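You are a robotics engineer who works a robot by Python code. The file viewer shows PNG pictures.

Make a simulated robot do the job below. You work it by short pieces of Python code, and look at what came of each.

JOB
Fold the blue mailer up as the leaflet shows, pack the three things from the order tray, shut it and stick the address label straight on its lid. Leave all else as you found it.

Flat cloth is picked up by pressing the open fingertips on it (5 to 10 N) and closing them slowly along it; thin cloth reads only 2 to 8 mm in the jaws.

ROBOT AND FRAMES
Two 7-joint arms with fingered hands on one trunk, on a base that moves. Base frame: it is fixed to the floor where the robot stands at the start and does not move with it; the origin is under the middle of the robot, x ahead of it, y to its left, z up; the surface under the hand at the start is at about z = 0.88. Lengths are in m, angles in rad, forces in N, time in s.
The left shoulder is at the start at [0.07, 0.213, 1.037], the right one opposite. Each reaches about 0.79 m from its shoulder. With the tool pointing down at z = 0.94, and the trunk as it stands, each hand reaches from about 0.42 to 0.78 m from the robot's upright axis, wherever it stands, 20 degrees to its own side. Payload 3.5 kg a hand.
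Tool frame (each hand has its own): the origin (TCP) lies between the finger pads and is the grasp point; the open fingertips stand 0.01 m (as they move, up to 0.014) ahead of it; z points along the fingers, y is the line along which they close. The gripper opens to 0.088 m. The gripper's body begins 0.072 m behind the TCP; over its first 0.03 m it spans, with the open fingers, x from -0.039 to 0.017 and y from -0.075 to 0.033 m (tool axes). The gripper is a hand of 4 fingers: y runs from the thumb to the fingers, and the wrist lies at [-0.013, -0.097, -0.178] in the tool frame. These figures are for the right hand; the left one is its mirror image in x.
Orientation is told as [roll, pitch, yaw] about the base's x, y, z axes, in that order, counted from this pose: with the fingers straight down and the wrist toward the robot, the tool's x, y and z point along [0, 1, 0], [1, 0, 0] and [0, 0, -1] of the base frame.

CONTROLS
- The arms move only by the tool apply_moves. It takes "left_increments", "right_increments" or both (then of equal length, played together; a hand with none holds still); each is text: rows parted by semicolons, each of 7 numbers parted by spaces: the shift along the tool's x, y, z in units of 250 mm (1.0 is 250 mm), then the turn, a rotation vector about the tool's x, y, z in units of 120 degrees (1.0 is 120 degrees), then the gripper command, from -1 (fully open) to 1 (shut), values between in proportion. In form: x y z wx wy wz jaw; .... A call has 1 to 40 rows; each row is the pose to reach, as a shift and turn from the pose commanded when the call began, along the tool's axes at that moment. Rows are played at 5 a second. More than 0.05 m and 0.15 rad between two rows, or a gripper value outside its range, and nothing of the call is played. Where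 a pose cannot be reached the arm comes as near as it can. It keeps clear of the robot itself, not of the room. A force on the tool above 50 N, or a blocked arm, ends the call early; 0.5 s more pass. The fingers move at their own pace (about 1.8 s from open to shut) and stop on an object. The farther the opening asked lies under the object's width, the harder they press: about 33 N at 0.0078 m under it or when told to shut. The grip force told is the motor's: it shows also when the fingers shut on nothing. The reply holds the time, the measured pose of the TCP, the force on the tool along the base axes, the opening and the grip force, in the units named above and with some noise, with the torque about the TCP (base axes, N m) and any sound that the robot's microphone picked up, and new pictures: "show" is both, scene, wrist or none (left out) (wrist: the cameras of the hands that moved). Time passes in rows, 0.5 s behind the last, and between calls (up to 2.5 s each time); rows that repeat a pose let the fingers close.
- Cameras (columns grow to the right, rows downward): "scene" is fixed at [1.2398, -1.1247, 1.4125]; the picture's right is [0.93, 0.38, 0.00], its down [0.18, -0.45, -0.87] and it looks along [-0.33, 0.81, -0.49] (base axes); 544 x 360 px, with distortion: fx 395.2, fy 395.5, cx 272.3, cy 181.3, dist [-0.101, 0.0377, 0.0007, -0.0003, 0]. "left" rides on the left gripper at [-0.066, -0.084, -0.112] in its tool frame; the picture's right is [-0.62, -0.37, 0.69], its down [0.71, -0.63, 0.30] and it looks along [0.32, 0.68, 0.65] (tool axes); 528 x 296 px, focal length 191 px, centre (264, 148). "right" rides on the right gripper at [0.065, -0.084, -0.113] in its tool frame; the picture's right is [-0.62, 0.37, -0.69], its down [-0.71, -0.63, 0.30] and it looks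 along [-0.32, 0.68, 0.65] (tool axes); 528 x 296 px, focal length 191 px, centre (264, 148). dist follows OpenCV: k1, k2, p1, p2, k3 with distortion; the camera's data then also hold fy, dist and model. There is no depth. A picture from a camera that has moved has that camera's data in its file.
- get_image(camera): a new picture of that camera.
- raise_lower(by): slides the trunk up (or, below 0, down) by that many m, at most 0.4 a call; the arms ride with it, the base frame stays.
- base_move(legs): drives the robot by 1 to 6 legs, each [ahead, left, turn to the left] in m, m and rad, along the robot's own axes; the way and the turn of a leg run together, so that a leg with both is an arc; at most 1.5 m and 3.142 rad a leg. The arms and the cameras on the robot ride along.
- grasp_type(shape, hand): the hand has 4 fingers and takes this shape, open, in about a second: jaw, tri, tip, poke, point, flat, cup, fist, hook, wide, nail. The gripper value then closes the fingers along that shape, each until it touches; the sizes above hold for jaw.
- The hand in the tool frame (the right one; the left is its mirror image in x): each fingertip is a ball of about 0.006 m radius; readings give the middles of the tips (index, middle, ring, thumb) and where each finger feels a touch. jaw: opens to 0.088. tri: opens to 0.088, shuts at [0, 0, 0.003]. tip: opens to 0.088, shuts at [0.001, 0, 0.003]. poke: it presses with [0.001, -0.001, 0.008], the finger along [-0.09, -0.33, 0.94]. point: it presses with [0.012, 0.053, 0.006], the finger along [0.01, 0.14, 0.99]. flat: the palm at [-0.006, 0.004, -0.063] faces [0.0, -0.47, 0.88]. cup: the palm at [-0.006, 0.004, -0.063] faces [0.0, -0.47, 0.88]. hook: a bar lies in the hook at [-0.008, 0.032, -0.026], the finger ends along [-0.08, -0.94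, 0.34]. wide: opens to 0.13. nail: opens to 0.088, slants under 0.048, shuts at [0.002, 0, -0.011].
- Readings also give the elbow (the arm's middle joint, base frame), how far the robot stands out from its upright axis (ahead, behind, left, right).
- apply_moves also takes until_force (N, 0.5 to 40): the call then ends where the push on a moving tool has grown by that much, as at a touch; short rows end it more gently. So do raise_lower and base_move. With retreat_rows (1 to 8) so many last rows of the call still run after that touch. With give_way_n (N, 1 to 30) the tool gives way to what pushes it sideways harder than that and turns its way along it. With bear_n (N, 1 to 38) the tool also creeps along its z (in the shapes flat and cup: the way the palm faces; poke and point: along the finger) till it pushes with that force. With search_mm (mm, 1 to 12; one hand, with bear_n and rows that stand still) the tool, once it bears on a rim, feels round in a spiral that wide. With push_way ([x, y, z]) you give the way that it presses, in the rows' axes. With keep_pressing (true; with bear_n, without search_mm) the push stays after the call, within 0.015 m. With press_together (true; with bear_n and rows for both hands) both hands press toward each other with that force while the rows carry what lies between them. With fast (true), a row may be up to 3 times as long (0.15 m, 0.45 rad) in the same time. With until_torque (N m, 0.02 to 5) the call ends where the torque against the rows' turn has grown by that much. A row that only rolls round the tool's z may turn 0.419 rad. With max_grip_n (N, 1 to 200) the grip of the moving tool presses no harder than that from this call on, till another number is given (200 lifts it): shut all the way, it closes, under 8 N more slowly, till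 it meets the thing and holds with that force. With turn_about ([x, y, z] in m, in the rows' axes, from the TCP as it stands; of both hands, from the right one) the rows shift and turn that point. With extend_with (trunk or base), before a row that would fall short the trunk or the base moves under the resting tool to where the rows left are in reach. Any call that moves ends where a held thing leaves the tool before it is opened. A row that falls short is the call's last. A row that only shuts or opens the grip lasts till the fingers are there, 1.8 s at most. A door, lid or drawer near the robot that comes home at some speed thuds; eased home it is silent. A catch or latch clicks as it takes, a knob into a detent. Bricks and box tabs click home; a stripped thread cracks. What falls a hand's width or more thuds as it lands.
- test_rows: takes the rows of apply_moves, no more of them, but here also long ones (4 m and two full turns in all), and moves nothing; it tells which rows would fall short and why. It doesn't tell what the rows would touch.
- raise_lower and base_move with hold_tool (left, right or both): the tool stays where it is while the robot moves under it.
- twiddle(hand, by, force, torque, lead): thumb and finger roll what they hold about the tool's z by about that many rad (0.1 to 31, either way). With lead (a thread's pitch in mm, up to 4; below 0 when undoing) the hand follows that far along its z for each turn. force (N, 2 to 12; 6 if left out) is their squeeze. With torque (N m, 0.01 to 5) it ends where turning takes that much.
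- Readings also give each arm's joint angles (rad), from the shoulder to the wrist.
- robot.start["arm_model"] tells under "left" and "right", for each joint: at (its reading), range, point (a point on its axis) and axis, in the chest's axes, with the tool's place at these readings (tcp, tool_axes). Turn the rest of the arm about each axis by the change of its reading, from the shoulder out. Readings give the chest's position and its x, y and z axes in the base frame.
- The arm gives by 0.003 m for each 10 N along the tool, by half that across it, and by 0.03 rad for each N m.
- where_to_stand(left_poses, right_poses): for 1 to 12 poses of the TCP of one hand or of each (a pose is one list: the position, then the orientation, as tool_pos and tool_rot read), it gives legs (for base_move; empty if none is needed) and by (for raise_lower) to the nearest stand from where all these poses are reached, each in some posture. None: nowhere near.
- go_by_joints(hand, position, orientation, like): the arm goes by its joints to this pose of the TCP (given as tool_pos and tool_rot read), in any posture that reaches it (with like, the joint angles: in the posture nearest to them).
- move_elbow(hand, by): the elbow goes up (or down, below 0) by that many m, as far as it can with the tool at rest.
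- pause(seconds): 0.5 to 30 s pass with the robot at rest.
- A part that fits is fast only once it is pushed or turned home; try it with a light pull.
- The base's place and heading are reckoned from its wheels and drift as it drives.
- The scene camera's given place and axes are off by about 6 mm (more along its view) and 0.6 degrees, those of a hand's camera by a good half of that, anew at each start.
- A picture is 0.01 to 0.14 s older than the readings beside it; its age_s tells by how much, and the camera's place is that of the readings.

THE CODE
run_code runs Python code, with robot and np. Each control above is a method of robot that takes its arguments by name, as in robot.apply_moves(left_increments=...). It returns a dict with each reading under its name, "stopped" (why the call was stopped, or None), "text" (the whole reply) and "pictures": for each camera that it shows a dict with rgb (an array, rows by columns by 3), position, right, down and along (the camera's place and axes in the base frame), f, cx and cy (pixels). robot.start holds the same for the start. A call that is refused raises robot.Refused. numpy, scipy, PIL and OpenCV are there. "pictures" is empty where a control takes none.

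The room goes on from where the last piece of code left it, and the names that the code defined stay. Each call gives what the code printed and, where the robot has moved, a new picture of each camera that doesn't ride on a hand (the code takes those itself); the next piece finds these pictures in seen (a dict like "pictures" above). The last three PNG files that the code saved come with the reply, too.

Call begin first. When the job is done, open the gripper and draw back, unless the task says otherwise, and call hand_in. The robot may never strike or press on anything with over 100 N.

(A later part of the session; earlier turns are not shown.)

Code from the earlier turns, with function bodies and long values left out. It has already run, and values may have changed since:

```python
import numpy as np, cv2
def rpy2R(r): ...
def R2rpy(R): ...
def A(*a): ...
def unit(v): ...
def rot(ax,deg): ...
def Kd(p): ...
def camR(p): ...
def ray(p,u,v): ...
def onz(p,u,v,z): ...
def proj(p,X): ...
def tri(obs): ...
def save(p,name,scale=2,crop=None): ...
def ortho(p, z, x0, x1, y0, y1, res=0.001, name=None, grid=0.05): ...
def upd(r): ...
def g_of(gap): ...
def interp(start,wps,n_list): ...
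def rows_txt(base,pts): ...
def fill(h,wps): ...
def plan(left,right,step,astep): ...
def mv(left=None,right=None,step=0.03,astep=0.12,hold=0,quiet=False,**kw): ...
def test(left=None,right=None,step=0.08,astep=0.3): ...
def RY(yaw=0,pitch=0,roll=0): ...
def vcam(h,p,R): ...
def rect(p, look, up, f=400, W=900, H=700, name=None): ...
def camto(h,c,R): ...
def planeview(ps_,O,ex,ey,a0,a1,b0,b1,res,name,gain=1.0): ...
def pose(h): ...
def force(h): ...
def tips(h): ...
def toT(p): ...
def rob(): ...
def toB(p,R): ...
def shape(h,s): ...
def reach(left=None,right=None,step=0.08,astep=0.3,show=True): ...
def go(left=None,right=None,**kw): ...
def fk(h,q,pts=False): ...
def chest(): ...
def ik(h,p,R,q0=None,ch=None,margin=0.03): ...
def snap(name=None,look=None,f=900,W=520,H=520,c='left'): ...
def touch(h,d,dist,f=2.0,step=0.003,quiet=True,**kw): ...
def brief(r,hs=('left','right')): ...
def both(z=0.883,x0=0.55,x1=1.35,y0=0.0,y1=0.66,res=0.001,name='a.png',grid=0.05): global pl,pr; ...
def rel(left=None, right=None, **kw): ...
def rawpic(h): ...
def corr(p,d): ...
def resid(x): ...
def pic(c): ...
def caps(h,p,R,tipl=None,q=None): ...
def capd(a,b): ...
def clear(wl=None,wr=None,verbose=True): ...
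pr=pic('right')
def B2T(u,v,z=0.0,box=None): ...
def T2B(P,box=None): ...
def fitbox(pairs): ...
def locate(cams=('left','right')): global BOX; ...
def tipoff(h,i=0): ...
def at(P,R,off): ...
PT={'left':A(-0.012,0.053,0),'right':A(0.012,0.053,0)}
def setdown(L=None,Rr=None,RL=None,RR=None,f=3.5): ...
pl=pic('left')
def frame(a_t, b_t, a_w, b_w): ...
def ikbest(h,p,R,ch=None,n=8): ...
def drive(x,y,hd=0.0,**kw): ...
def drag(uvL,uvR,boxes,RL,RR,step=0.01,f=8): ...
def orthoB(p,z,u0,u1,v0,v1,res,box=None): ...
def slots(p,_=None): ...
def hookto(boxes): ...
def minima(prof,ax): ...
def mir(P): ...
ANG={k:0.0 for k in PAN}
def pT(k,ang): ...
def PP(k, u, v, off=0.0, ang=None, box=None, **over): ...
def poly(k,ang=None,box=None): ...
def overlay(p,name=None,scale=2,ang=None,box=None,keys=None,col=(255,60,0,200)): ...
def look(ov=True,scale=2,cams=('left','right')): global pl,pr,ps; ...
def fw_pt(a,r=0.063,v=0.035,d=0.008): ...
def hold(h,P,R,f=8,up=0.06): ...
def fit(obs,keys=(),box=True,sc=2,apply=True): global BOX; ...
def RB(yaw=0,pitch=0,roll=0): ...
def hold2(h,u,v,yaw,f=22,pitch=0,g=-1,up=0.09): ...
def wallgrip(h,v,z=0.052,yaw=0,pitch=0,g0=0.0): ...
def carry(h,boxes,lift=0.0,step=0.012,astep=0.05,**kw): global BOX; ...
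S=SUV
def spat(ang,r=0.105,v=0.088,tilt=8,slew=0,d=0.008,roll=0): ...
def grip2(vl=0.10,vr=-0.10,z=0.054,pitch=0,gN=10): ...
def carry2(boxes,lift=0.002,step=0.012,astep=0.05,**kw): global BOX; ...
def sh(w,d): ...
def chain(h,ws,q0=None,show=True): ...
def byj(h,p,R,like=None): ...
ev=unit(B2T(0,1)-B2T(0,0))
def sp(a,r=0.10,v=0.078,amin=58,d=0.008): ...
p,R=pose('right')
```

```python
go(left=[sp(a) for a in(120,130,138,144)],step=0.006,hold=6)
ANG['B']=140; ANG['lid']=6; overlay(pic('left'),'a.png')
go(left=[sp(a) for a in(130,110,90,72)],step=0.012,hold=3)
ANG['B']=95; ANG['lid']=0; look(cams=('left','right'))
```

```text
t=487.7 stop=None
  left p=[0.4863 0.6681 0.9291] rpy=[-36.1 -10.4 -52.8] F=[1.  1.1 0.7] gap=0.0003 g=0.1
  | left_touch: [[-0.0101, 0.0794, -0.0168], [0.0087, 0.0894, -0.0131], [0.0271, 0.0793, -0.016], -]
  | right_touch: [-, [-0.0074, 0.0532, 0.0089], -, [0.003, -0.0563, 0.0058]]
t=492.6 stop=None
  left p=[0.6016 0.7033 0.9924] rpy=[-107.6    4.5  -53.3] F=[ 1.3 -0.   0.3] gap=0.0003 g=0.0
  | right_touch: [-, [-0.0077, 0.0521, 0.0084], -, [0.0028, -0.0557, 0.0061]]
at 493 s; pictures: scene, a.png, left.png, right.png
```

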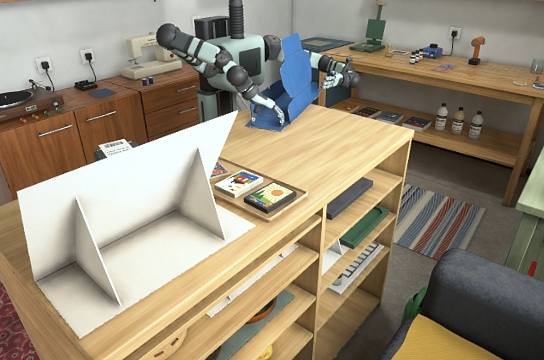

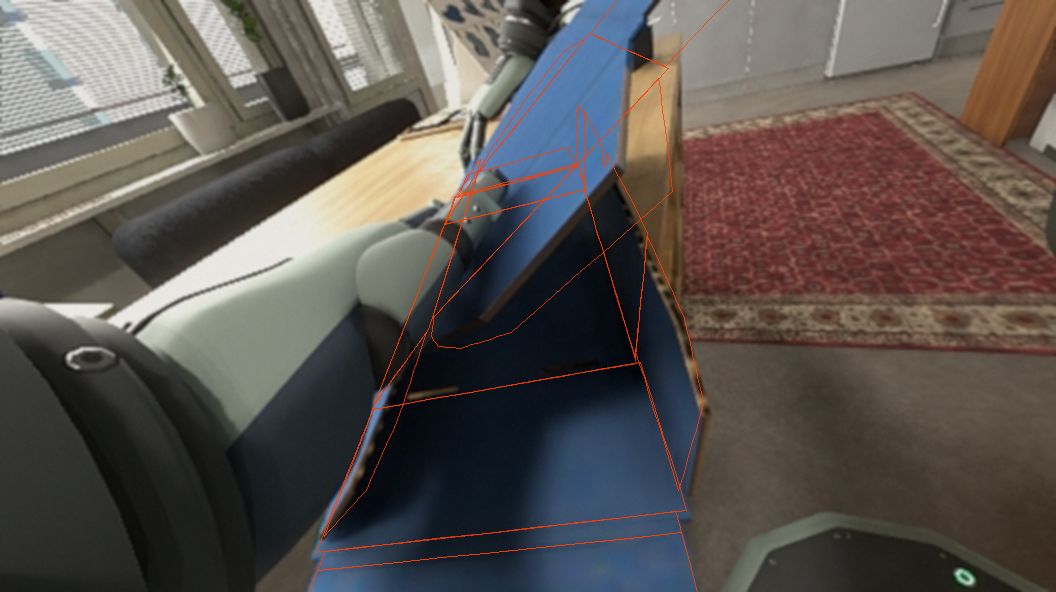

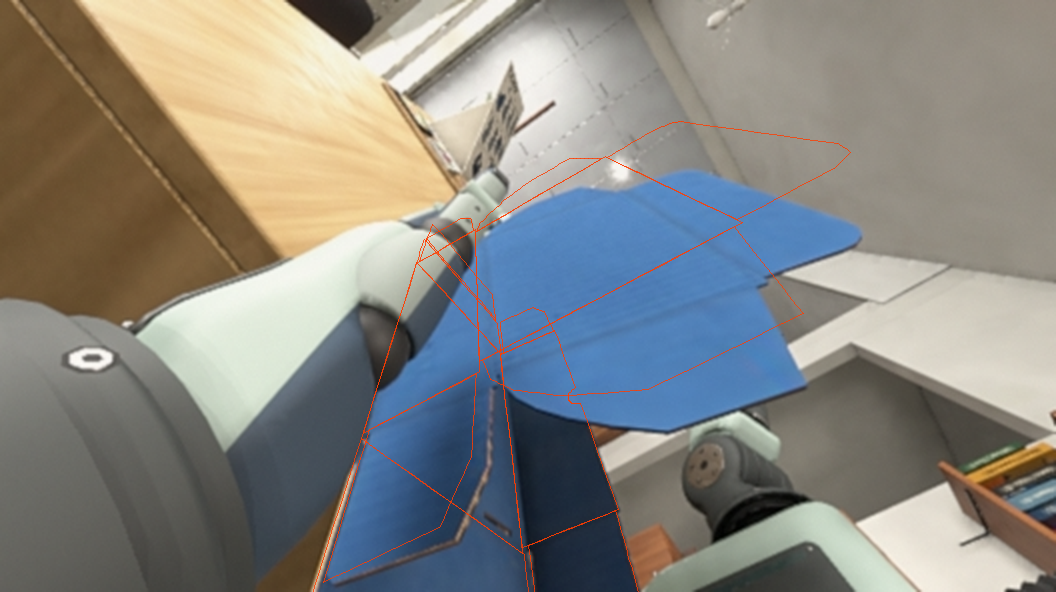

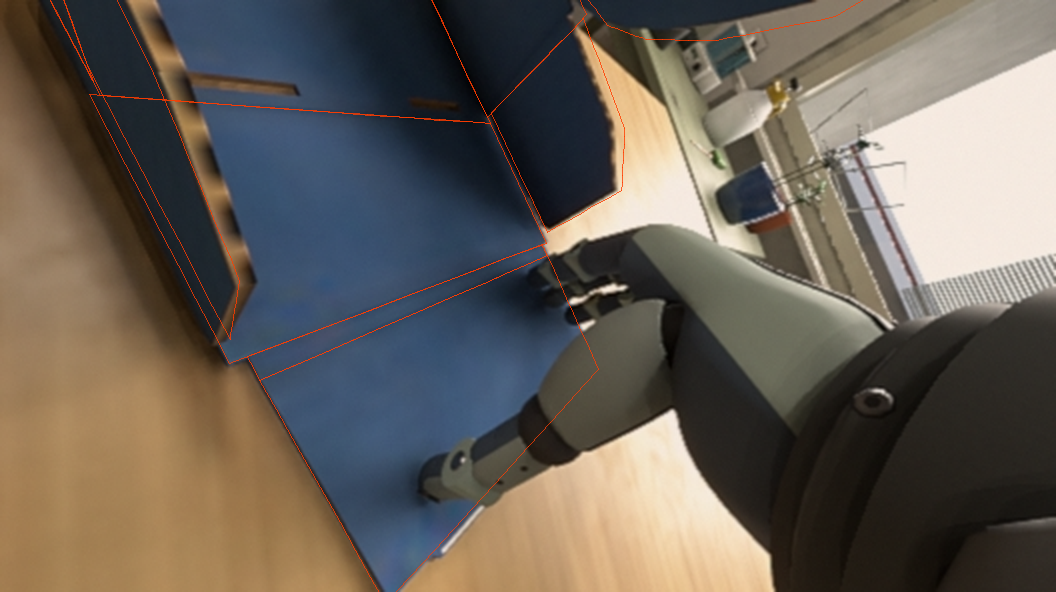

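```python
fit([(pl,'eBL',0.131,0.186,459,540),(pl,'wL',0.274,0.172,806,387),(pl,'wL',0.217,0.172,668,431),(pl,'lid',0.296,0.106,765,280),(pr,'eBR',0.131,-0.186,616,189)],['B','lid'],box=False)
go(left=[sh(sp(72),ev*0.13),sh(sp(90),ev*0.2+A(0.03,0,0.03)),sh(sp(120),ev*0.22+A(0.07,0,0.07)),(A(0.62,0.90,1.08),RY(-20,-15))],quiet=True)
rel(right=(0,0,0.10),quiet=True,step=0.02)
for dx in(0.42,0.47,0.52):
  for yaw,pi in[(-90,-35),(-70,-35),(-90,-55),(-75,-55),(-90,0)]:
    out=[]
    for u,v,z in[(0.085,0.168,0.04),(-0.083,0.168,0.04),(0,0.125,0.12),(0,0.10,0.04)]:
        p,R=at(A(dx+u,v,0.881+z),RY(yaw,pi),PT['left'])
        q,e=ik('left',p,R,A(2,0.7,0.7,1.4,0,-0.8,-1),(0,0,1.037)); out.append('%.3f q4=%.1f q5=%.1f q6=%.1f q7=%.1f'%(e,*q[3:]))
    print(dx,yaw,pi,' | '.join(out))
```

```text
box [ 0.5684  0.5355 17.2   ] {'B': np.float64(104.6), 'lid': np.float64(0.4)} res [-3.3 -0.2  0.8 -2.2 -2.2  0.3 -6.8  2.8 -2.2  2.3]
0.42 -90 -35 0.000 q4=1.3 q5=-0.4 q6=-1.2 q7=-1.5 | 0.000 q4=2.1 q5=0.5 q6=-1.0 q7=-2.1 | 0.000 q4=1.8 q5=-0.1 q6=-1.0 q7=-1.6 | 0.000 q4=1.9 q5=-0.2 q6=-0.9 q7=-1.7
0.42 -70 -35 0.000 q4=1.7 q5=-0.2 q6=-0.7 q7=-1.6 | 0.000 q4=2.3 q5=-0.8 q6=-0.6 q7=-1.8 | 0.000 q4=2.2 q5=0.3 q6=-0.6 q7=-1.6 | 0.000 q4=2.2 q5=0.1 q6=-0.4 q7=-1.7
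0.42 -90 -55 0.000 q4=1.2 q5=-0.6 q6=-1.3 q7=-1.4 | 0.000 q4=2.0 q5=-0.3 q6=-1.1 q7=-1.9 | 0.000 q4=1.8 q5=-0.6 q6=-1.0 q7=-1.4 | 0.000 q4=1.7 q5=-0.7 q6=-0.9 q7=-1.6
0.42 -75 -55 0.000 q4=1.5 q5=-0.8 q6=-0.9 q7=-1.4 | 0.000 q4=2.2 q5=-0.1 q6=-0.9 q7=-2.0 | 0.000 q4=2.1 q5=-0.3 q6=-0.7 q7=-1.6 | 0.000 q4=2.0 q5=-0.6 q6=-0.6 q7=-1.8
0.42 -90 0 0.000 q4=1.5 q5=-0.1 q6=-1.1 q7=-1.6 | 0.000 q4=2.2 q5=-0.4 q6=-0.8 q7=-1.6 | 0.000 q4=1.8 q5=0.2 q6=-1.0 q7=-1.5 | 0.000 q4=1.9 q5=0.2 q6=-0.8 q7=-1.6
0.47 -90 -35 0.000 q4=1.0 q5=-0.4 q6=-1.4 q7=-1.5 | 0.000 q4=1.9 q5=-0.1 q6=-1.0 q7=-1.8 | 0.000 q4=1.6 q5=-0.3 q6=-1.1 q7=-1.5 | 0.000 q4=1.6 q5=-0.4 q6=-0.9 q7=-1.6
0.47 -70 -35 0.000 q4=1.5 q5=-0.3 q6=-0.8 q7=-1.5 | 0.000 q4=2.2 q5=0.4 q6=-0.6 q7=-1.9 | 0.000 q4=2.0 q5=0.1 q6=-0.6 q7=-1.5 | 0.000 q4=2.0 q5=-0.1 q6=-0.5 q7=-1.7
0.47 -90 -55 0.000 q4=0.8 q5=-0.3 q6=-1.5 q7=-1.6 | 0.000 q4=1.8 q5=-0.7 q6=-1.1 q7=-1.6 | 0.000 q4=1.5 q5=-0.7 q6=-1.1 q7=-1.3 | 0.000 q4=1.5 q5=-0.7 q6=-1.0 q7=-1.4
0.47 -75 -55 0.000 q4=1.2 q5=-0.8 q6=-1.0 q7=-1.3 | 0.000 q4=2.0 q5=-0.4 q6=-0.9 q7=-1.8 | 0.000 q4=1.8 q5=-0.5 q6=-0.7 q7=-1.5 | 0.000 q4=1.8 q5=-0.7 q6=-0.7 q7=-1.6
0.47 -90 0 0.000 q4=1.1 q5=-0.2 q6=-1.2 q7=-1.5 | 0.000 q4=2.0 q5=0.2 q6=-0.9 q7=-1.8 | 0.000 q4=1.6 q5=0.0 q6=-1.1 q7=-1.5 | 0.000 q4=1.7 q5=0.0 q6=-0.9 q7=-1.6
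0.52 -90 -35 0.001 q4=0.2 q5=-0.0 q6=-1.7 q7=-1.8 | 0.000 q4=1.7 q5=-0.3 q6=-1.1 q7=-1.7 | 0.000 q4=1.3 q5=-0.4 q6=-1.2 q7=-1.4 | 0.000 q4=1.3 q5=-0.4 q6=-1.0 q7=-1.5
0.52 -70 -35 0.000 q4=1.2 q5=-0.4 q6=-0.9 q7=-1.4 | 0.000 q4=2.0 q5=0.2 q6=-0.7 q7=-1.8 | 0.000 q4=1.8 q5=-0.1 q6=-0.7 q7=-1.4 | 0.000 q4=1.8 q5=-0.3 q6=-0.5 q7=-1.6
0.52 -90 -55 0.011 q4=0.2 q5=-0.0 q6=-1.8 q7=-1.8 | 0.000 q4=1.5 q5=-0.8 q6=-1.2 q7=-1.4 | 0.000 q4=1.3 q5=-0.6 q6=-1.2 q7=-1.3 | 0.000 q4=1.2 q5=-0.7 q6=-1.2 q7=-1.4
0.52 -75 -55 0.000 q4=0.9 q5=-0.5 q6=-1.2 q7=-1.4 | 0.000 q4=1.8 q5=-0.6 q6=-0.8 q7=-1.6 | 0.000 q4=1.6 q5=-0.6 q6=-0.8 q7=-1.4 | 0.000 q4=1.5 q5=-0.7 q6=-0.7 q7=-1.5
0.52 -90 0 0.000 q4=0.7 q5=-0.2 q6=-1.4 q7=-1.5 | 0.000 q4=1.8 q5=0.1 q6=-0.9 q7=-1.7 | 0.000 q4=1.3 q5=-0.1 q6=-1.2 q7=-1.4 | 0.000 q4=1.4 q5=-0.1 q6=-1.0 q7=-1.5
at 503 s; pictures: scene
```

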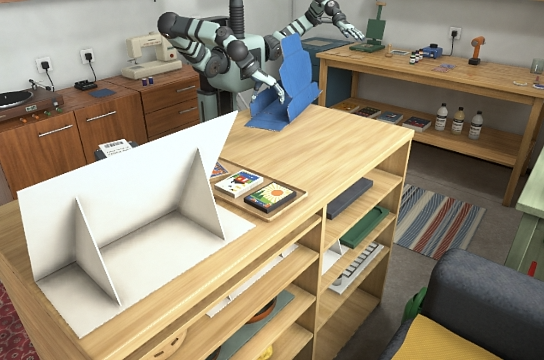

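```python
go(right=[(A(0.62,0.36,1.06),RY(25,0))],left=[(A(0.62,0.80,1.08),RY(-10,0))],quiet=True)
drive(0.0,0.52)
shape('left','jaw')
go(right=[(B2T(-0.07,-0.20,0.17),RB(15,0))],left=[(B2T(-0.07,0.20,0.17),RB(-15,0))],quiet=True,hold=2)
locate(); look()
```

```text
drive None [-0.0084  0.5152 -0.5044]
1 slots [((0.0403, 0.1118), [0.5756, 0.6534])]
at 513 s; pictures: scene, left.png, right.png
```

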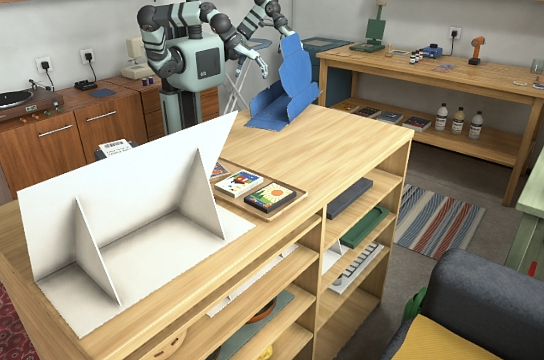

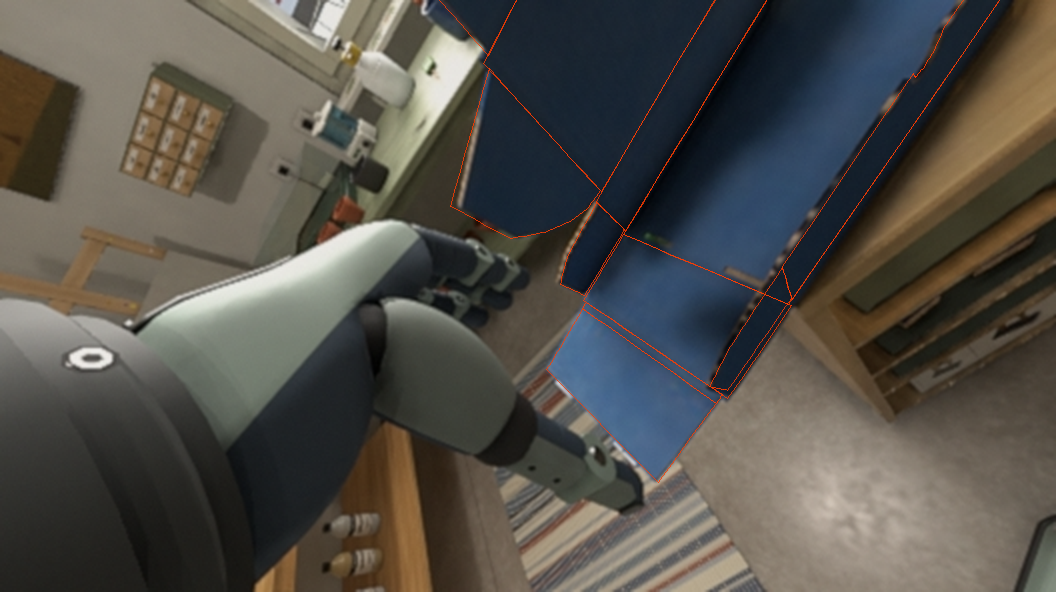

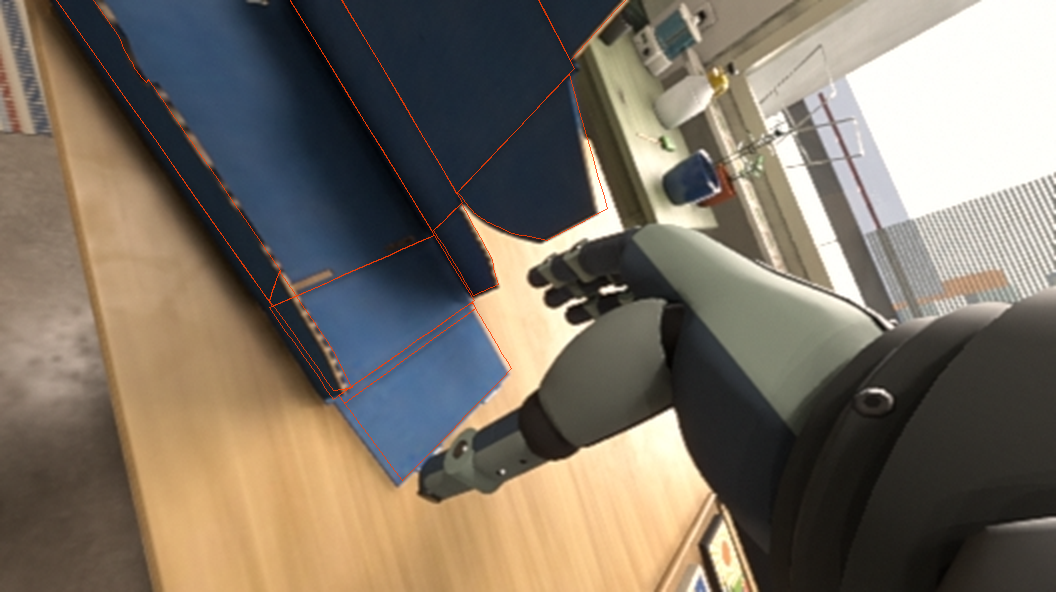

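```python
fit([(pl,'iL',-0.071,0.268,658,481),(pl,'iL',0.071,0.268,548,372),(pr,'iR',-0.071,-0.268,398,487),(pr,'iR',0.071,-0.268,509,371),(pl,'floor',*S[0],745,278),(pr,'floor',*S[2],312,282),(pl,'eFL',-0.131,0.186,709,386),(pr,'eFR',-0.131,-0.186,346,391),(pl,'F',-0.149,0.011,914,76),(pr,'F',-0.149,-0.011,150,81)],['F'])
grip2(0.10,-0.10,gN=8)
carry2([A(0.56,0.47,5),A(0.51,0.42,0)],hold=2)
rel((0,0,-0.002),(0,0,-0.002),quiet=True)
mv(left=[(None,None,0.1)],right=[(None,None,0.1)],hold=3,quiet=True,max_grip_n=200)
rel((0,0,0.07),(0,0,0.07),quiet=True)
def view(u=-0.05,v=0.21,z=0.17,yaw=20,pitch=0,**k):
    go(right=[(B2T(u,-v,z),RB(yaw,pitch))],left=[(B2T(u,v,z),RB(-yaw,pitch))],quiet=True,hold=2,**k)
view()
drive(0.04,0.42)
view(); look()
```

```text
box [ 0.5663  0.5341 16.6852] {'F': np.float64(82.2)} res [ 0.1  0.5 -0.2 -1.7 -0.2 -0.3  0.2  0.9  0.6 -0.8 -0.  -1.  -0.3 -0.2  1.2 -0.4 -0.  -1.2 -1.3 -0.9]
t=521.7 stop=None
  left p=[0.4587 0.6057 0.9339] rpy=[ 0.1 -0.2 16.7] F=[ 0.8 -0.5  1. ] gap=0.0000 g=7.8
  right p=[0.5159 0.4127 0.9368] rpy=[ 0.2  0.  16.8] F=[-0.2 -1.   0.3] gap=0.0000 g=7.8
  | left_touch: [[-0.0044, -0.002, 0.0038], [0.009, -0.0013, 0.0032], [0.0231, -0.0031, 0.0018], [0.0, -0.005, 0.0022]]
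  | right_touch: [[0.0049, -0.0012, 0.0044], [-0.0088, -0.0006, 0.0036], [-0.0233, -0.0019, 0.0008], [-0.0001, -0.0048, 0.0022]]
t=524.9 stop=None
  left p=[0.4275 0.5183 0.9365] rpy=[ 0.3 -0.4  0.2] F=[-0.2  1.5 -0.3] gap=0.0000 g=7.8
  right p=[0.4267 0.3199 0.936 ] rpy=[ 0.  -0.2  0.1] F=[ 1.  -1.8  2.3] gap=0.0000 g=8.1
  | left_touch: [[-0.0049, -0.0014, 0.0037], [0.0082, -0.0018, 0.0043], [0.0222, -0.0027, 0.0012], [0.0005, -0.0055, 0.0013]]
  | right_touch: [[0.0063, 0.0004, 0.004], [-0.0094, -0.0011, 0.0033], [-0.0228, -0.003, 0.0016], [-0.0008, -0.0029, 0.0026]]
drive None [ 0.0428  0.4278 -0.2179]
at 540 s; pictures: scene, left.png, right.png
```

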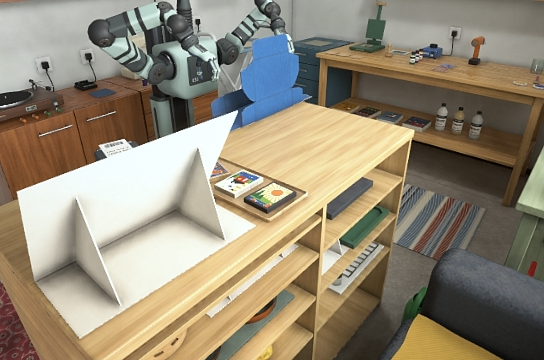

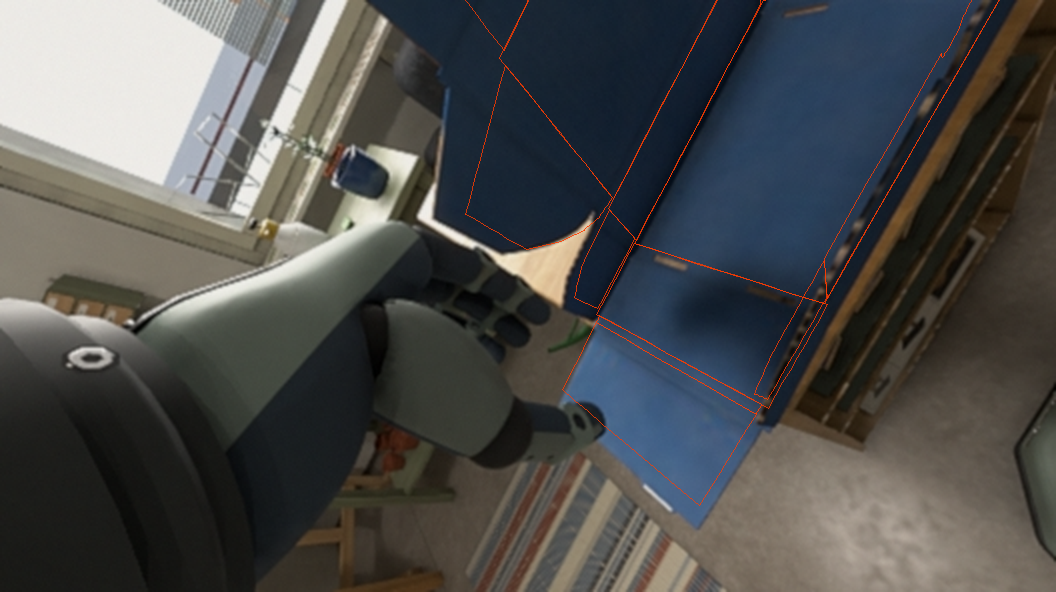

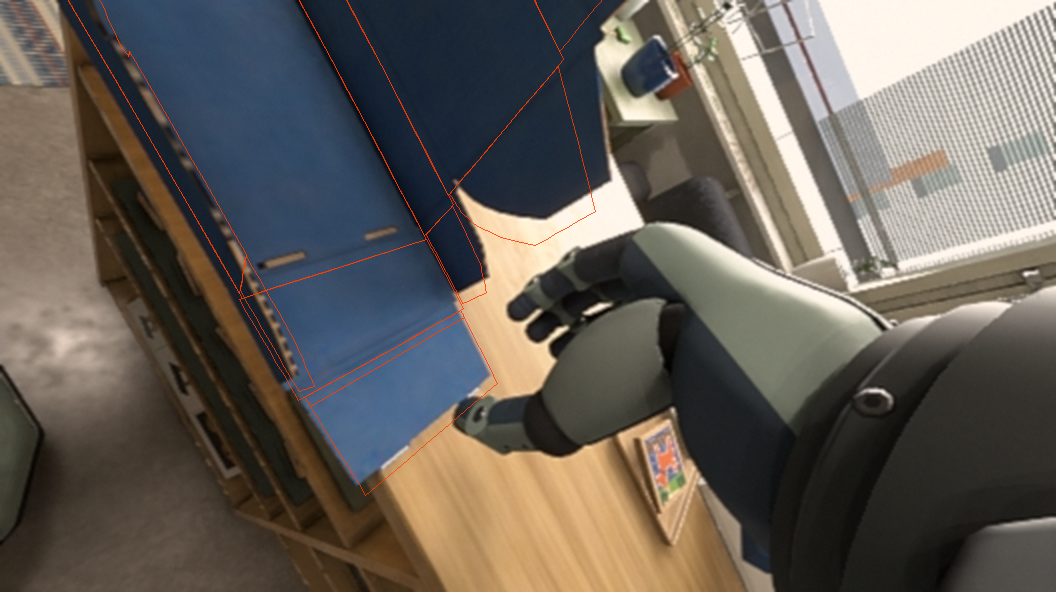

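```python
fit([(pl,'iL',-0.071,0.268,696,527),(pl,'iL',0.071,0.268,562,393),(pl,'floor',*S[1],671,262),(pl,'floor',*S[0],765,292),(pl,'floor',*S[3],807,11),(pl,'eFL',-0.131,0.186,762,420),(pl,'wL',0.217,0.172,506,254),(pl,'eBL',0.131,0.186,565,306),
(pr,'iR',-0.071,-0.268,360,484),(pr,'iR',0.071,-0.268,491,371),(pr,'floor',*S[2],281,261),(pr,'floor',*S[3],381,234),(pr,'eFR',-0.131,-0.186,298,375),(pr,'wR',0.274,-0.172,611,181),(pr,'wR',0.217,-0.172,545,218),(pr,'eBR',0.131,-0.186,488,276)],['F','B','lid'])
overlay(pl,'a.png');overlay(pr,'b.png')
print('table front edge',onz(pr,380/2,476/2,0.881),onz(pr,440/2,590/2,0.881),onz(pl,790/2,410/2,0.881))
```

```text
box [0.5065 0.4305 0.5871] {'F': np.float64(79.4), 'B': np.float64(94.5), 'lid': np.float64(5.1)} res [ 2.4 -0.5 -0.4  5.6 -0.7 -0.6  2.7  0.3 -2.3 -0.8 -0.3 -0.3 -1.5  1.7 -0.7  0.7 -1.1 -0.1  0.3  1.2  1.2 -0.3  0.5 -0.8 -0.6 -0.1  0.   0.4  0.3  1.9 -0.3
  0.4]
table front edge [0.4529 0.1547 0.881 ] [0.4497 0.0618 0.881 ] [0.4224 0.6058 0.881 ]
at 540 s; pictures: a.png, b.png
```

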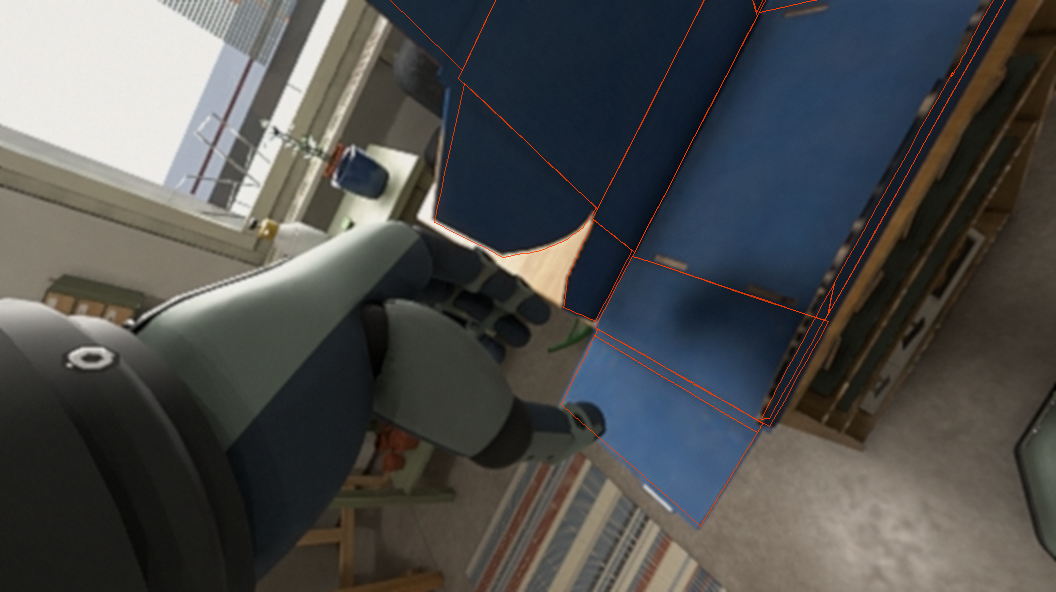

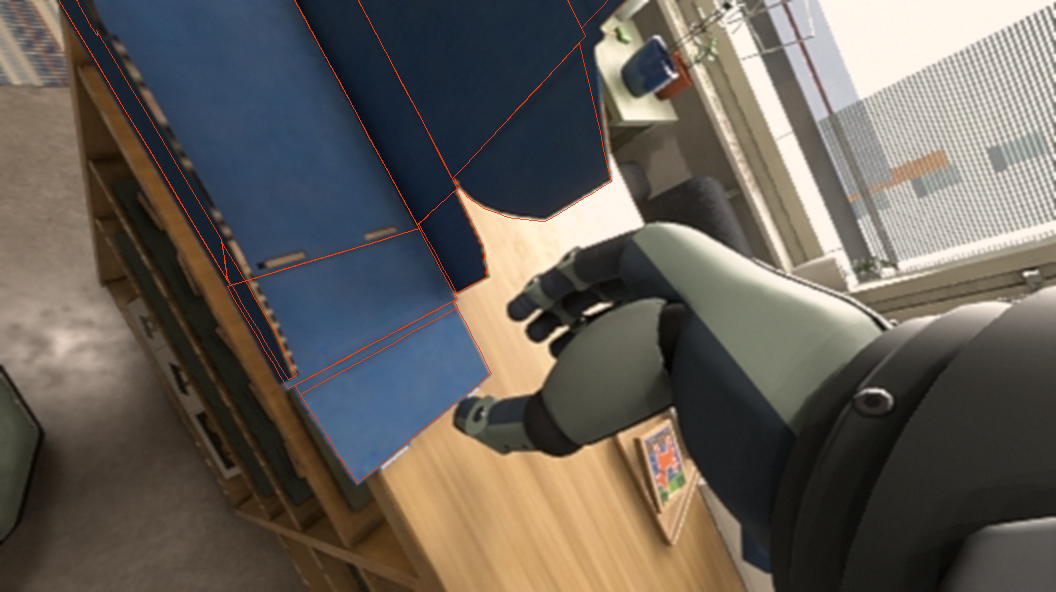

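```python
ANG['F']=82
shape('left','point')
go(right=[(B2T(-0.03,-0.16,0.15),RB(50,0),-1)],quiet=True)
hold2('right',-0.022,-0.05,75,f=20,up=0.11)
Rq=RB(-30,-30)
def bk(a,r=0.11,v=0.075,d=0.008):
    ar=np.radians(a); return B2T(0.077+r*np.cos(ar)-d*np.sin(ar),v,0.001+r*np.sin(ar)+d*np.cos(ar))
clear(at(bk(110),Rq,PT['left']),None); clear(at(bk(55),Rq,PT['left']),None)
go(left=[at(bk(112)+A(-0.02,0.03,0.06),Rq,PT['left']),at(bk(110),Rq,PT['left'])],quiet=True)
go(left=[at(bk(a),Rq,PT['left']) for a in(95,85,75,65,55)],step=0.008,hold=4)
ANG['B']=60; ANG['lid']=-10; overlay(pic('left'),'a.png')
go(left=[at(bk(a),Rq,PT['left']) for a in(70,85,100,108)],step=0.012,hold=3)
ANG['B']=88; ANG['lid']=0; look()
```

```text
t=550.2 stop=None
  right p=[0.4845 0.3811 0.8905] rpy=[-0.6 -1.9 75.5] F=[-2.9 -6.5 20.7] gap=0.0808 g=0.0
  | right_touch: [-, [-0.0076, 0.0529, 0.0097], -, [0.002, -0.0527, 0.0063]]
left ik err 0.0000 q [ 2.36  1.04  1.01  2.46  0.57  0.53 -0.83] lowest 0.082 th1
right ik err 0.0000 q [ 2.18  0.66  1.08  1.99  0.57 -0.32 -1.37] lowest 0.041 th1
hand-hand [(np.float64(0.091), 'f0b', 'f2a'), (np.float64(0.092), 'f0b', 'f1a'), (np.float64(0.093), 'f0b', 'f2b')]
left ik err 0.0000 q [ 2.21  0.89  0.97  2.06  0.34  0.38 -1.03] lowest 0.076 th1
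right ik err 0.0000 q [ 2.18  0.66  1.08  1.99  0.57 -0.32 -1.37] lowest 0.041 th1
hand-hand [(np.float64(0.11), 'cam', 'palm1'), (np.float64(0.112), 'cam', 'f0a'), (np.float64(0.115), 'cam', 'f0b')]
t=557.5 stop=None
  left p=[0.6069 0.5386 0.9482] rpy=[ -0.2 -30.  -29.4] F=[0.  0.2 0.6] gap=0.0000 g=0.1
  | right_touch: [-, [-0.0068, 0.0525, 0.0095], -, [0.0031, -0.053, 0.0067]]
t=561.0 stop=None
  left p=[0.5053 0.5393 0.9585] rpy=[ -0.1 -30.1 -28.9] F=[ 0.4 -0.8 -0.6] gap=0.0806 g=0.1
  | right_touch: [-, [-0.0067, 0.0524, 0.0086], -, [0.0033, -0.0529, 0.0057]]
at 562 s; pictures: scene, a.png, left.png, right.png
```

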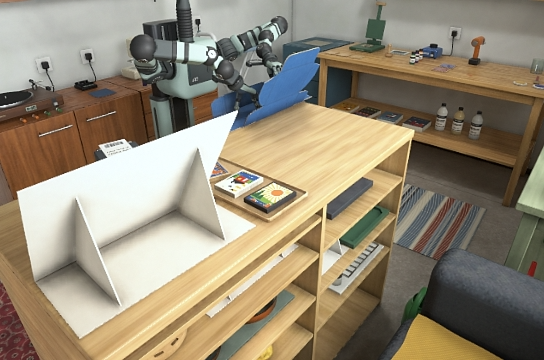

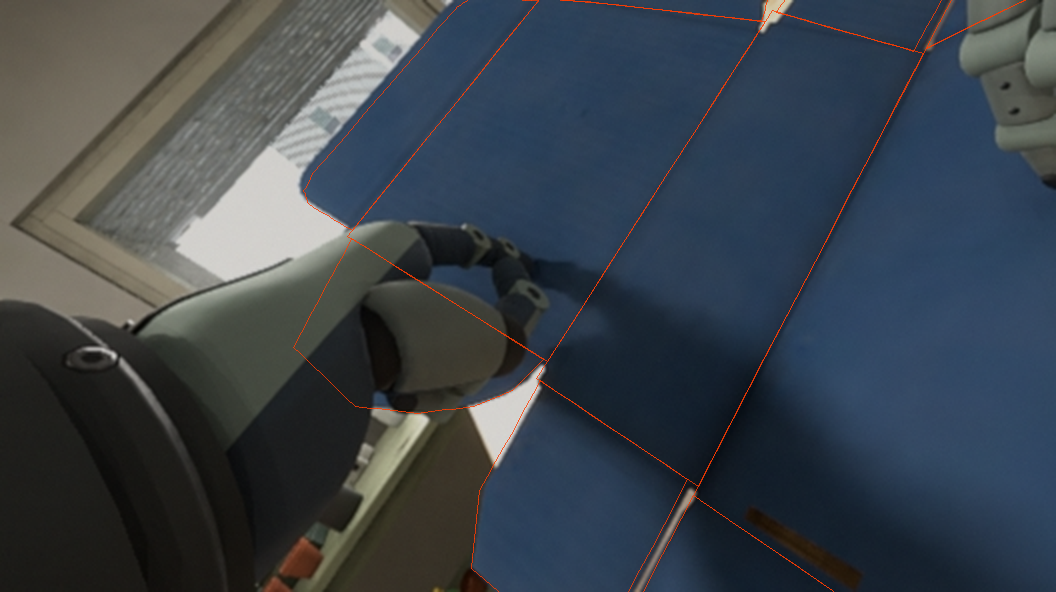

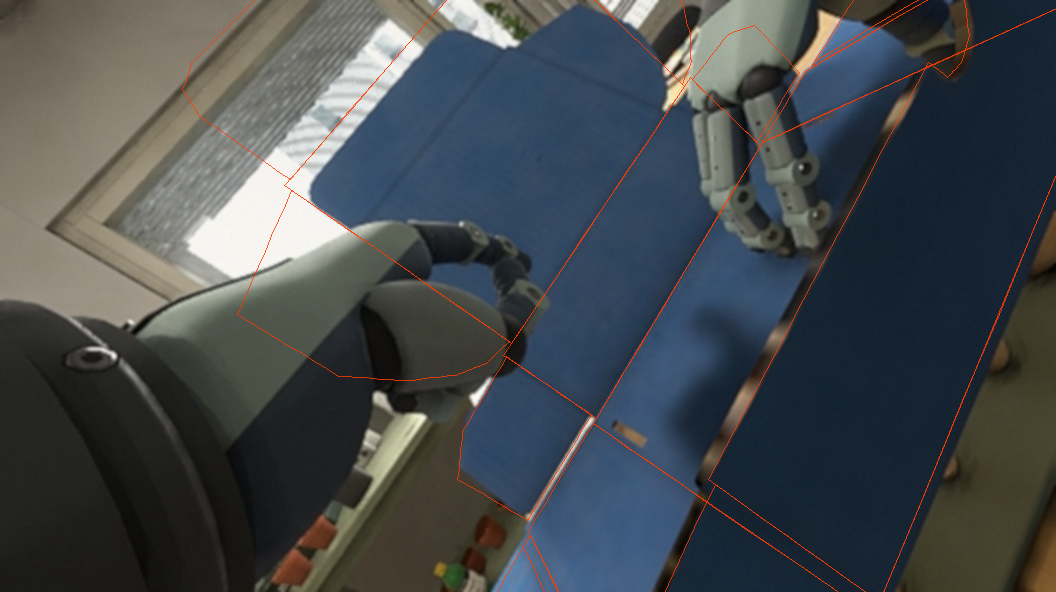

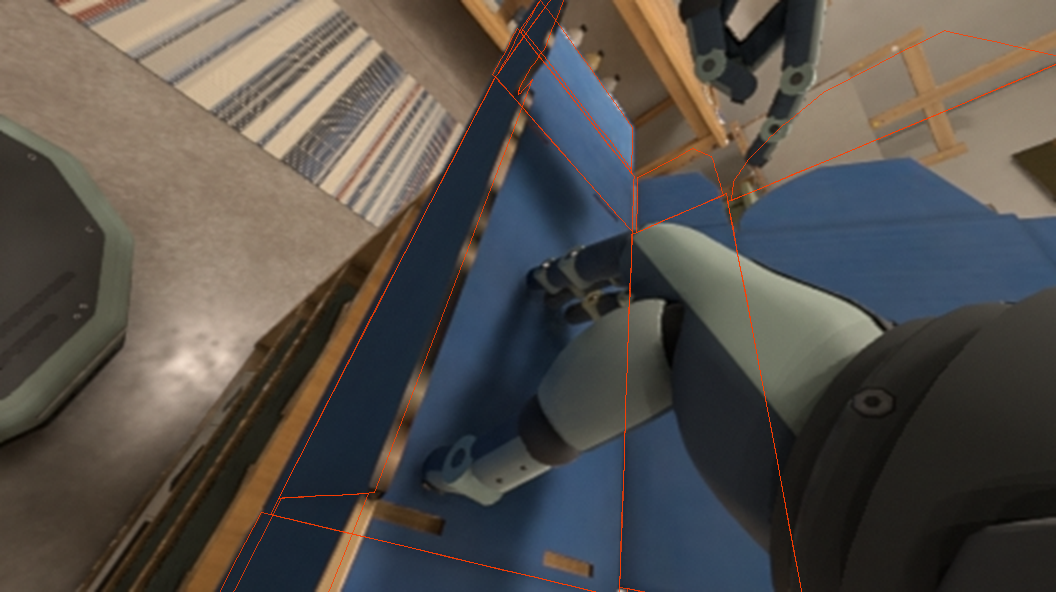

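```python
fit([(pl,'wR',0.274,-0.172,578,3),(pl,'lid',0.296,-0.106,517,47),(pl,'B',0.149,-0.1143,668,109),(pl,'eBL',0.131,0.186,461,467),(pr,'wL',0.274,0.172,914,158),(pr,'wL',0.217,0.172,812,167),(pr,'eBL',0.131,0.186,698,173),(pr,'lid',0.296,0.106,1015,214)],['B','lid'],box=False)
def jw(a,r=0.104,v=0.112,yaw=0):
    ar=np.radians(a); eu=unit(B2T(1,0)-B2T(0,0)); ev=unit(B2T(0,1)-B2T(0,0))
    w=eu*np.cos(ar)+A(0,0,np.sin(ar)); nrm=-eu*np.sin(ar)+A(0,0,np.cos(ar))
    a2=np.radians(90+(a-90)*0.6); n2=-eu*np.sin(a2)+A(0,0,np.cos(a2))
    R=frame((0,0,1),(0,1,0),-ev,-n2)
    P=B2T(0.077,v,0.001)+w*r-nrm*0.008
    return at(P,R,A(-0.005,0.049,0.002))
for a in(60,90,130):
    p,R=jw(a); C=caps('left',p,R); print(a,ik('left',p,R,A(1.5,0.8,1.3,1.6,0,-0.8,-0.3)),'thumb',T2B(p+R@A(0,-0.05,0)).round(3),'wrist',T2B(C['wrist'][0]).round(3),'cam',T2B(C['cam'][0]).round(3))
```

```text
box [0.5065 0.4305 0.5871] {'B': np.float64(61.2), 'lid': np.float64(2.3)} res [-2.8  0.3 -3.6 -0.   0.9  0.   0.7 -0.   1.5 -0.8  4.8  0.7  0.2  0.1 -2.6 -0.1]
60 (array([ 1.6118,  1.1434,  1.4221,  1.8789,  0.0848, -0.1962,  0.1993]), np.float64(2.0746577636520993e-06)) thumb [0.04  0.114 0.113] wrist [0.017 0.256 0.108] cam [0.028 0.227 0.185]
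90 (array([ 1.5084,  1.271 ,  1.3733,  2.0819, -0.1986, -0.1133, -0.1404]), np.float64(2.2263798868190708e-06)) thumb [-0.014  0.114  0.1  ] wrist [-0.034  0.256  0.088] cam [-0.048  0.227  0.165]
130 (array([ 1.2444,  1.288 ,  1.2537,  2.1551, -0.6617, -0.2582, -0.7073]), np.float64(2.6207435213287262e-06)) thumb [-0.072  0.114  0.041] wrist [-0.086  0.256  0.022] cam [-0.13   0.227  0.087]
at 562 s; pictures: none, as the robot has not moved
```

```python
def jw(a,r=0.104,v=0.100,beta=-28,d=0.008,h='left'):
    s=1 if h=='left' else -1
    ar=np.radians(a); eu=unit(B2T(1,0)-B2T(0,0)); ev=unit(B2T(0,1)-B2T(0,0))*s
    w=eu*np.cos(ar)+A(0,0,np.sin(ar)); nrm=-eu*np.sin(ar)+A(0,0,np.cos(ar))
    a2=np.radians(90+(a-90)*0.7); n2=-eu*np.sin(a2)+A(0,0,np.cos(a2)); b=np.radians(beta)
    R=frame((0,0,1),(0,1,0),-ev*np.cos(b)-n2*np.sin(b),-n2)
    P=B2T(0.077,v*s,0.001)+w*r-nrm*d
    return at(P,R,A(-0.005*s,0.029,0.003))
for a in(52,90,132):
    p,R=jw(a); C=caps('left',p,R); print(a,ik('left',p,R,A(1.5,0.8,1.3,1.6,0,-0.8,-0.3)),'thumb',T2B(p+R@A(0,-0.03,0)).round(3),T2B(C['th1'][1]).round(3),'wrist',T2B(C['wrist'][0]).round(3),'cam',T2B(C['cam'][0]).round(3),'ring',T2B(p+R@A(0.023,0.029,0.0)).round(3))
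ev=unit(B2T(0,1)-B2T(0,0)); eu=unit(B2T(1,0)-B2T(0,0))
p,R=pose('left')
path=[(p+A(-0.02,0.16,0.05),R),sh(jw(90),ev*0.14+A(0.02,0,0.02)),sh(jw(52),ev*0.09)]
print(reach(left=path+[jw(52),jw(70),jw(90),jw(110),jw(132)]))
```

```text
52 (array([ 1.4222,  0.7861,  1.5936,  1.1486,  0.1315, -1.0433,  0.2139]), np.float64(1.7021359543023717e-06)) thumb [0.1   0.13  0.096] [0.113 0.177 0.093] wrist [0.122 0.275 0.071] cam [0.134 0.255 0.152] ring [0.136 0.103 0.052]
90 (array([ 1.4632,  0.991 ,  1.4935,  1.5105, -0.11  , -0.8817, -0.0756]), np.float64(5.894365105644234e-07)) thumb [0.034 0.13  0.1  ] [0.048 0.177 0.103] wrist [0.066 0.275 0.088] cam [0.04  0.255 0.165] ring [0.086 0.103 0.077]
132 (array([ 1.449 ,  1.1376,  1.3477,  1.7651, -0.31  , -0.8084, -0.5903]), np.float64(8.512981593651776e-07)) thumb [-0.028  0.13   0.054] [-0.018  0.177  0.064] wrist [0.005 0.275 0.059] cam [-0.056  0.255  0.114] ring [0.028 0.103 0.06 ]
True
at 564 s; pictures: scene
```

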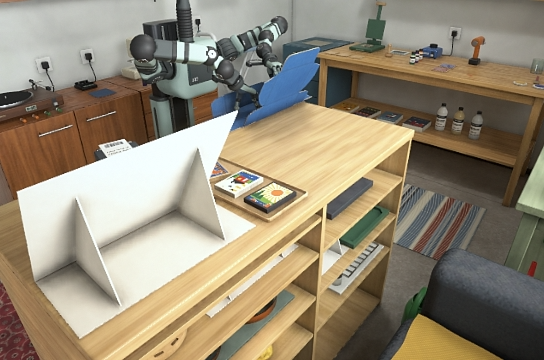

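```python
rel(right=(0,0,0.11),quiet=True,step=0.02)
go(right=[(B2T(0.0,-0.235,0.12),RB(22,0))],quiet=True)
hold2('right',0.010,-0.235,22,f=26,up=0.06)
p,R=pose('left')
go(left=[(p+A(-0.02,0.16,0.05),R)],quiet=True)
shape('left','jaw')
J=lambda a: jw(a,0.112,0.106)
go(left=[(*sh(J(90),ev*0.14+A(0.02,0,0.02)),0.0),sh(J(52),ev*0.10)],quiet=True,hold=1)
go(left=[J(52)],step=0.012,hold=1)
look(cams=('left',))
```

```text
t=575.2 stop=None
  right p=[0.5197 0.1981 0.8898] rpy=[-0.3 -2.2 22.5] F=[-5.7 -3.5 25.4] gap=0.0818 g=0.0
  | right_touch: [-, [-0.0073, 0.0523, 0.0096], -, [0.0009, -0.0525, 0.0067]]
t=586.1 stop=None
  left p=[0.6329 0.5523 0.9699] rpy=[-103.2   23.3  -30.6] F=[0.7 0.5 0.2] gap=0.0436 g=0.0
  | right_touch: [-, [-0.0083, 0.0531, 0.0104], -, [0.003, -0.0555, 0.0068]]
at 586 s; pictures: scene, left.png
```

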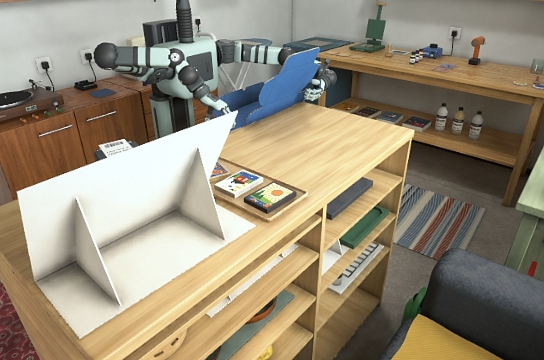

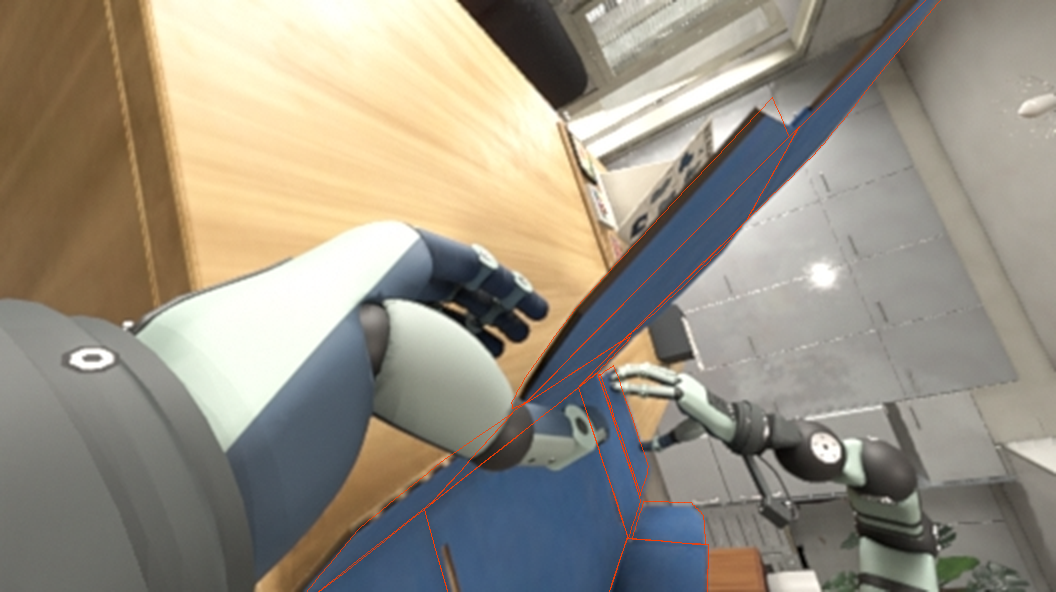

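```python
go(left=[J(a) for a in(65,80,95,110,120,130)],step=0.008,hold=5)
ANG['B']=127; ANG['lid']=6; overlay(pic('left'),'a.png')
go(left=[J(a) for a in(115,100,90,81)],step=0.008,hold=4)
ANG['B']=90; ANG['lid']=2; look(cams=('left','right'))
```

```text
t=593.9 stop=None
  left p=[0.4991 0.5523 0.9584] rpy=[-76.2 -24.6 -30.4] F=[2.3 0.1 1.6] gap=0.0438 g=0.1
  | left_touch: [-, [0.0096, 0.0231, 0.0062], [0.0237, 0.0244, 0.0022], -]
  | right_touch: [-, [-0.0081, 0.0517, 0.01], -, [0.0017, -0.0552, 0.0059]]
t=598.5 stop=None
  left p=[0.5821 0.5535 0.9883] rpy=[-92.9   5.8 -27.6] F=[-1.  -0.4 -0.1] gap=0.0443 g=0.1
  | right_touch: [-, [-0.0079, 0.0529, 0.0103], -, [0.0033, -0.0535, 0.0066]]
at 599 s; pictures: scene, a.png, left.png, right.png
```

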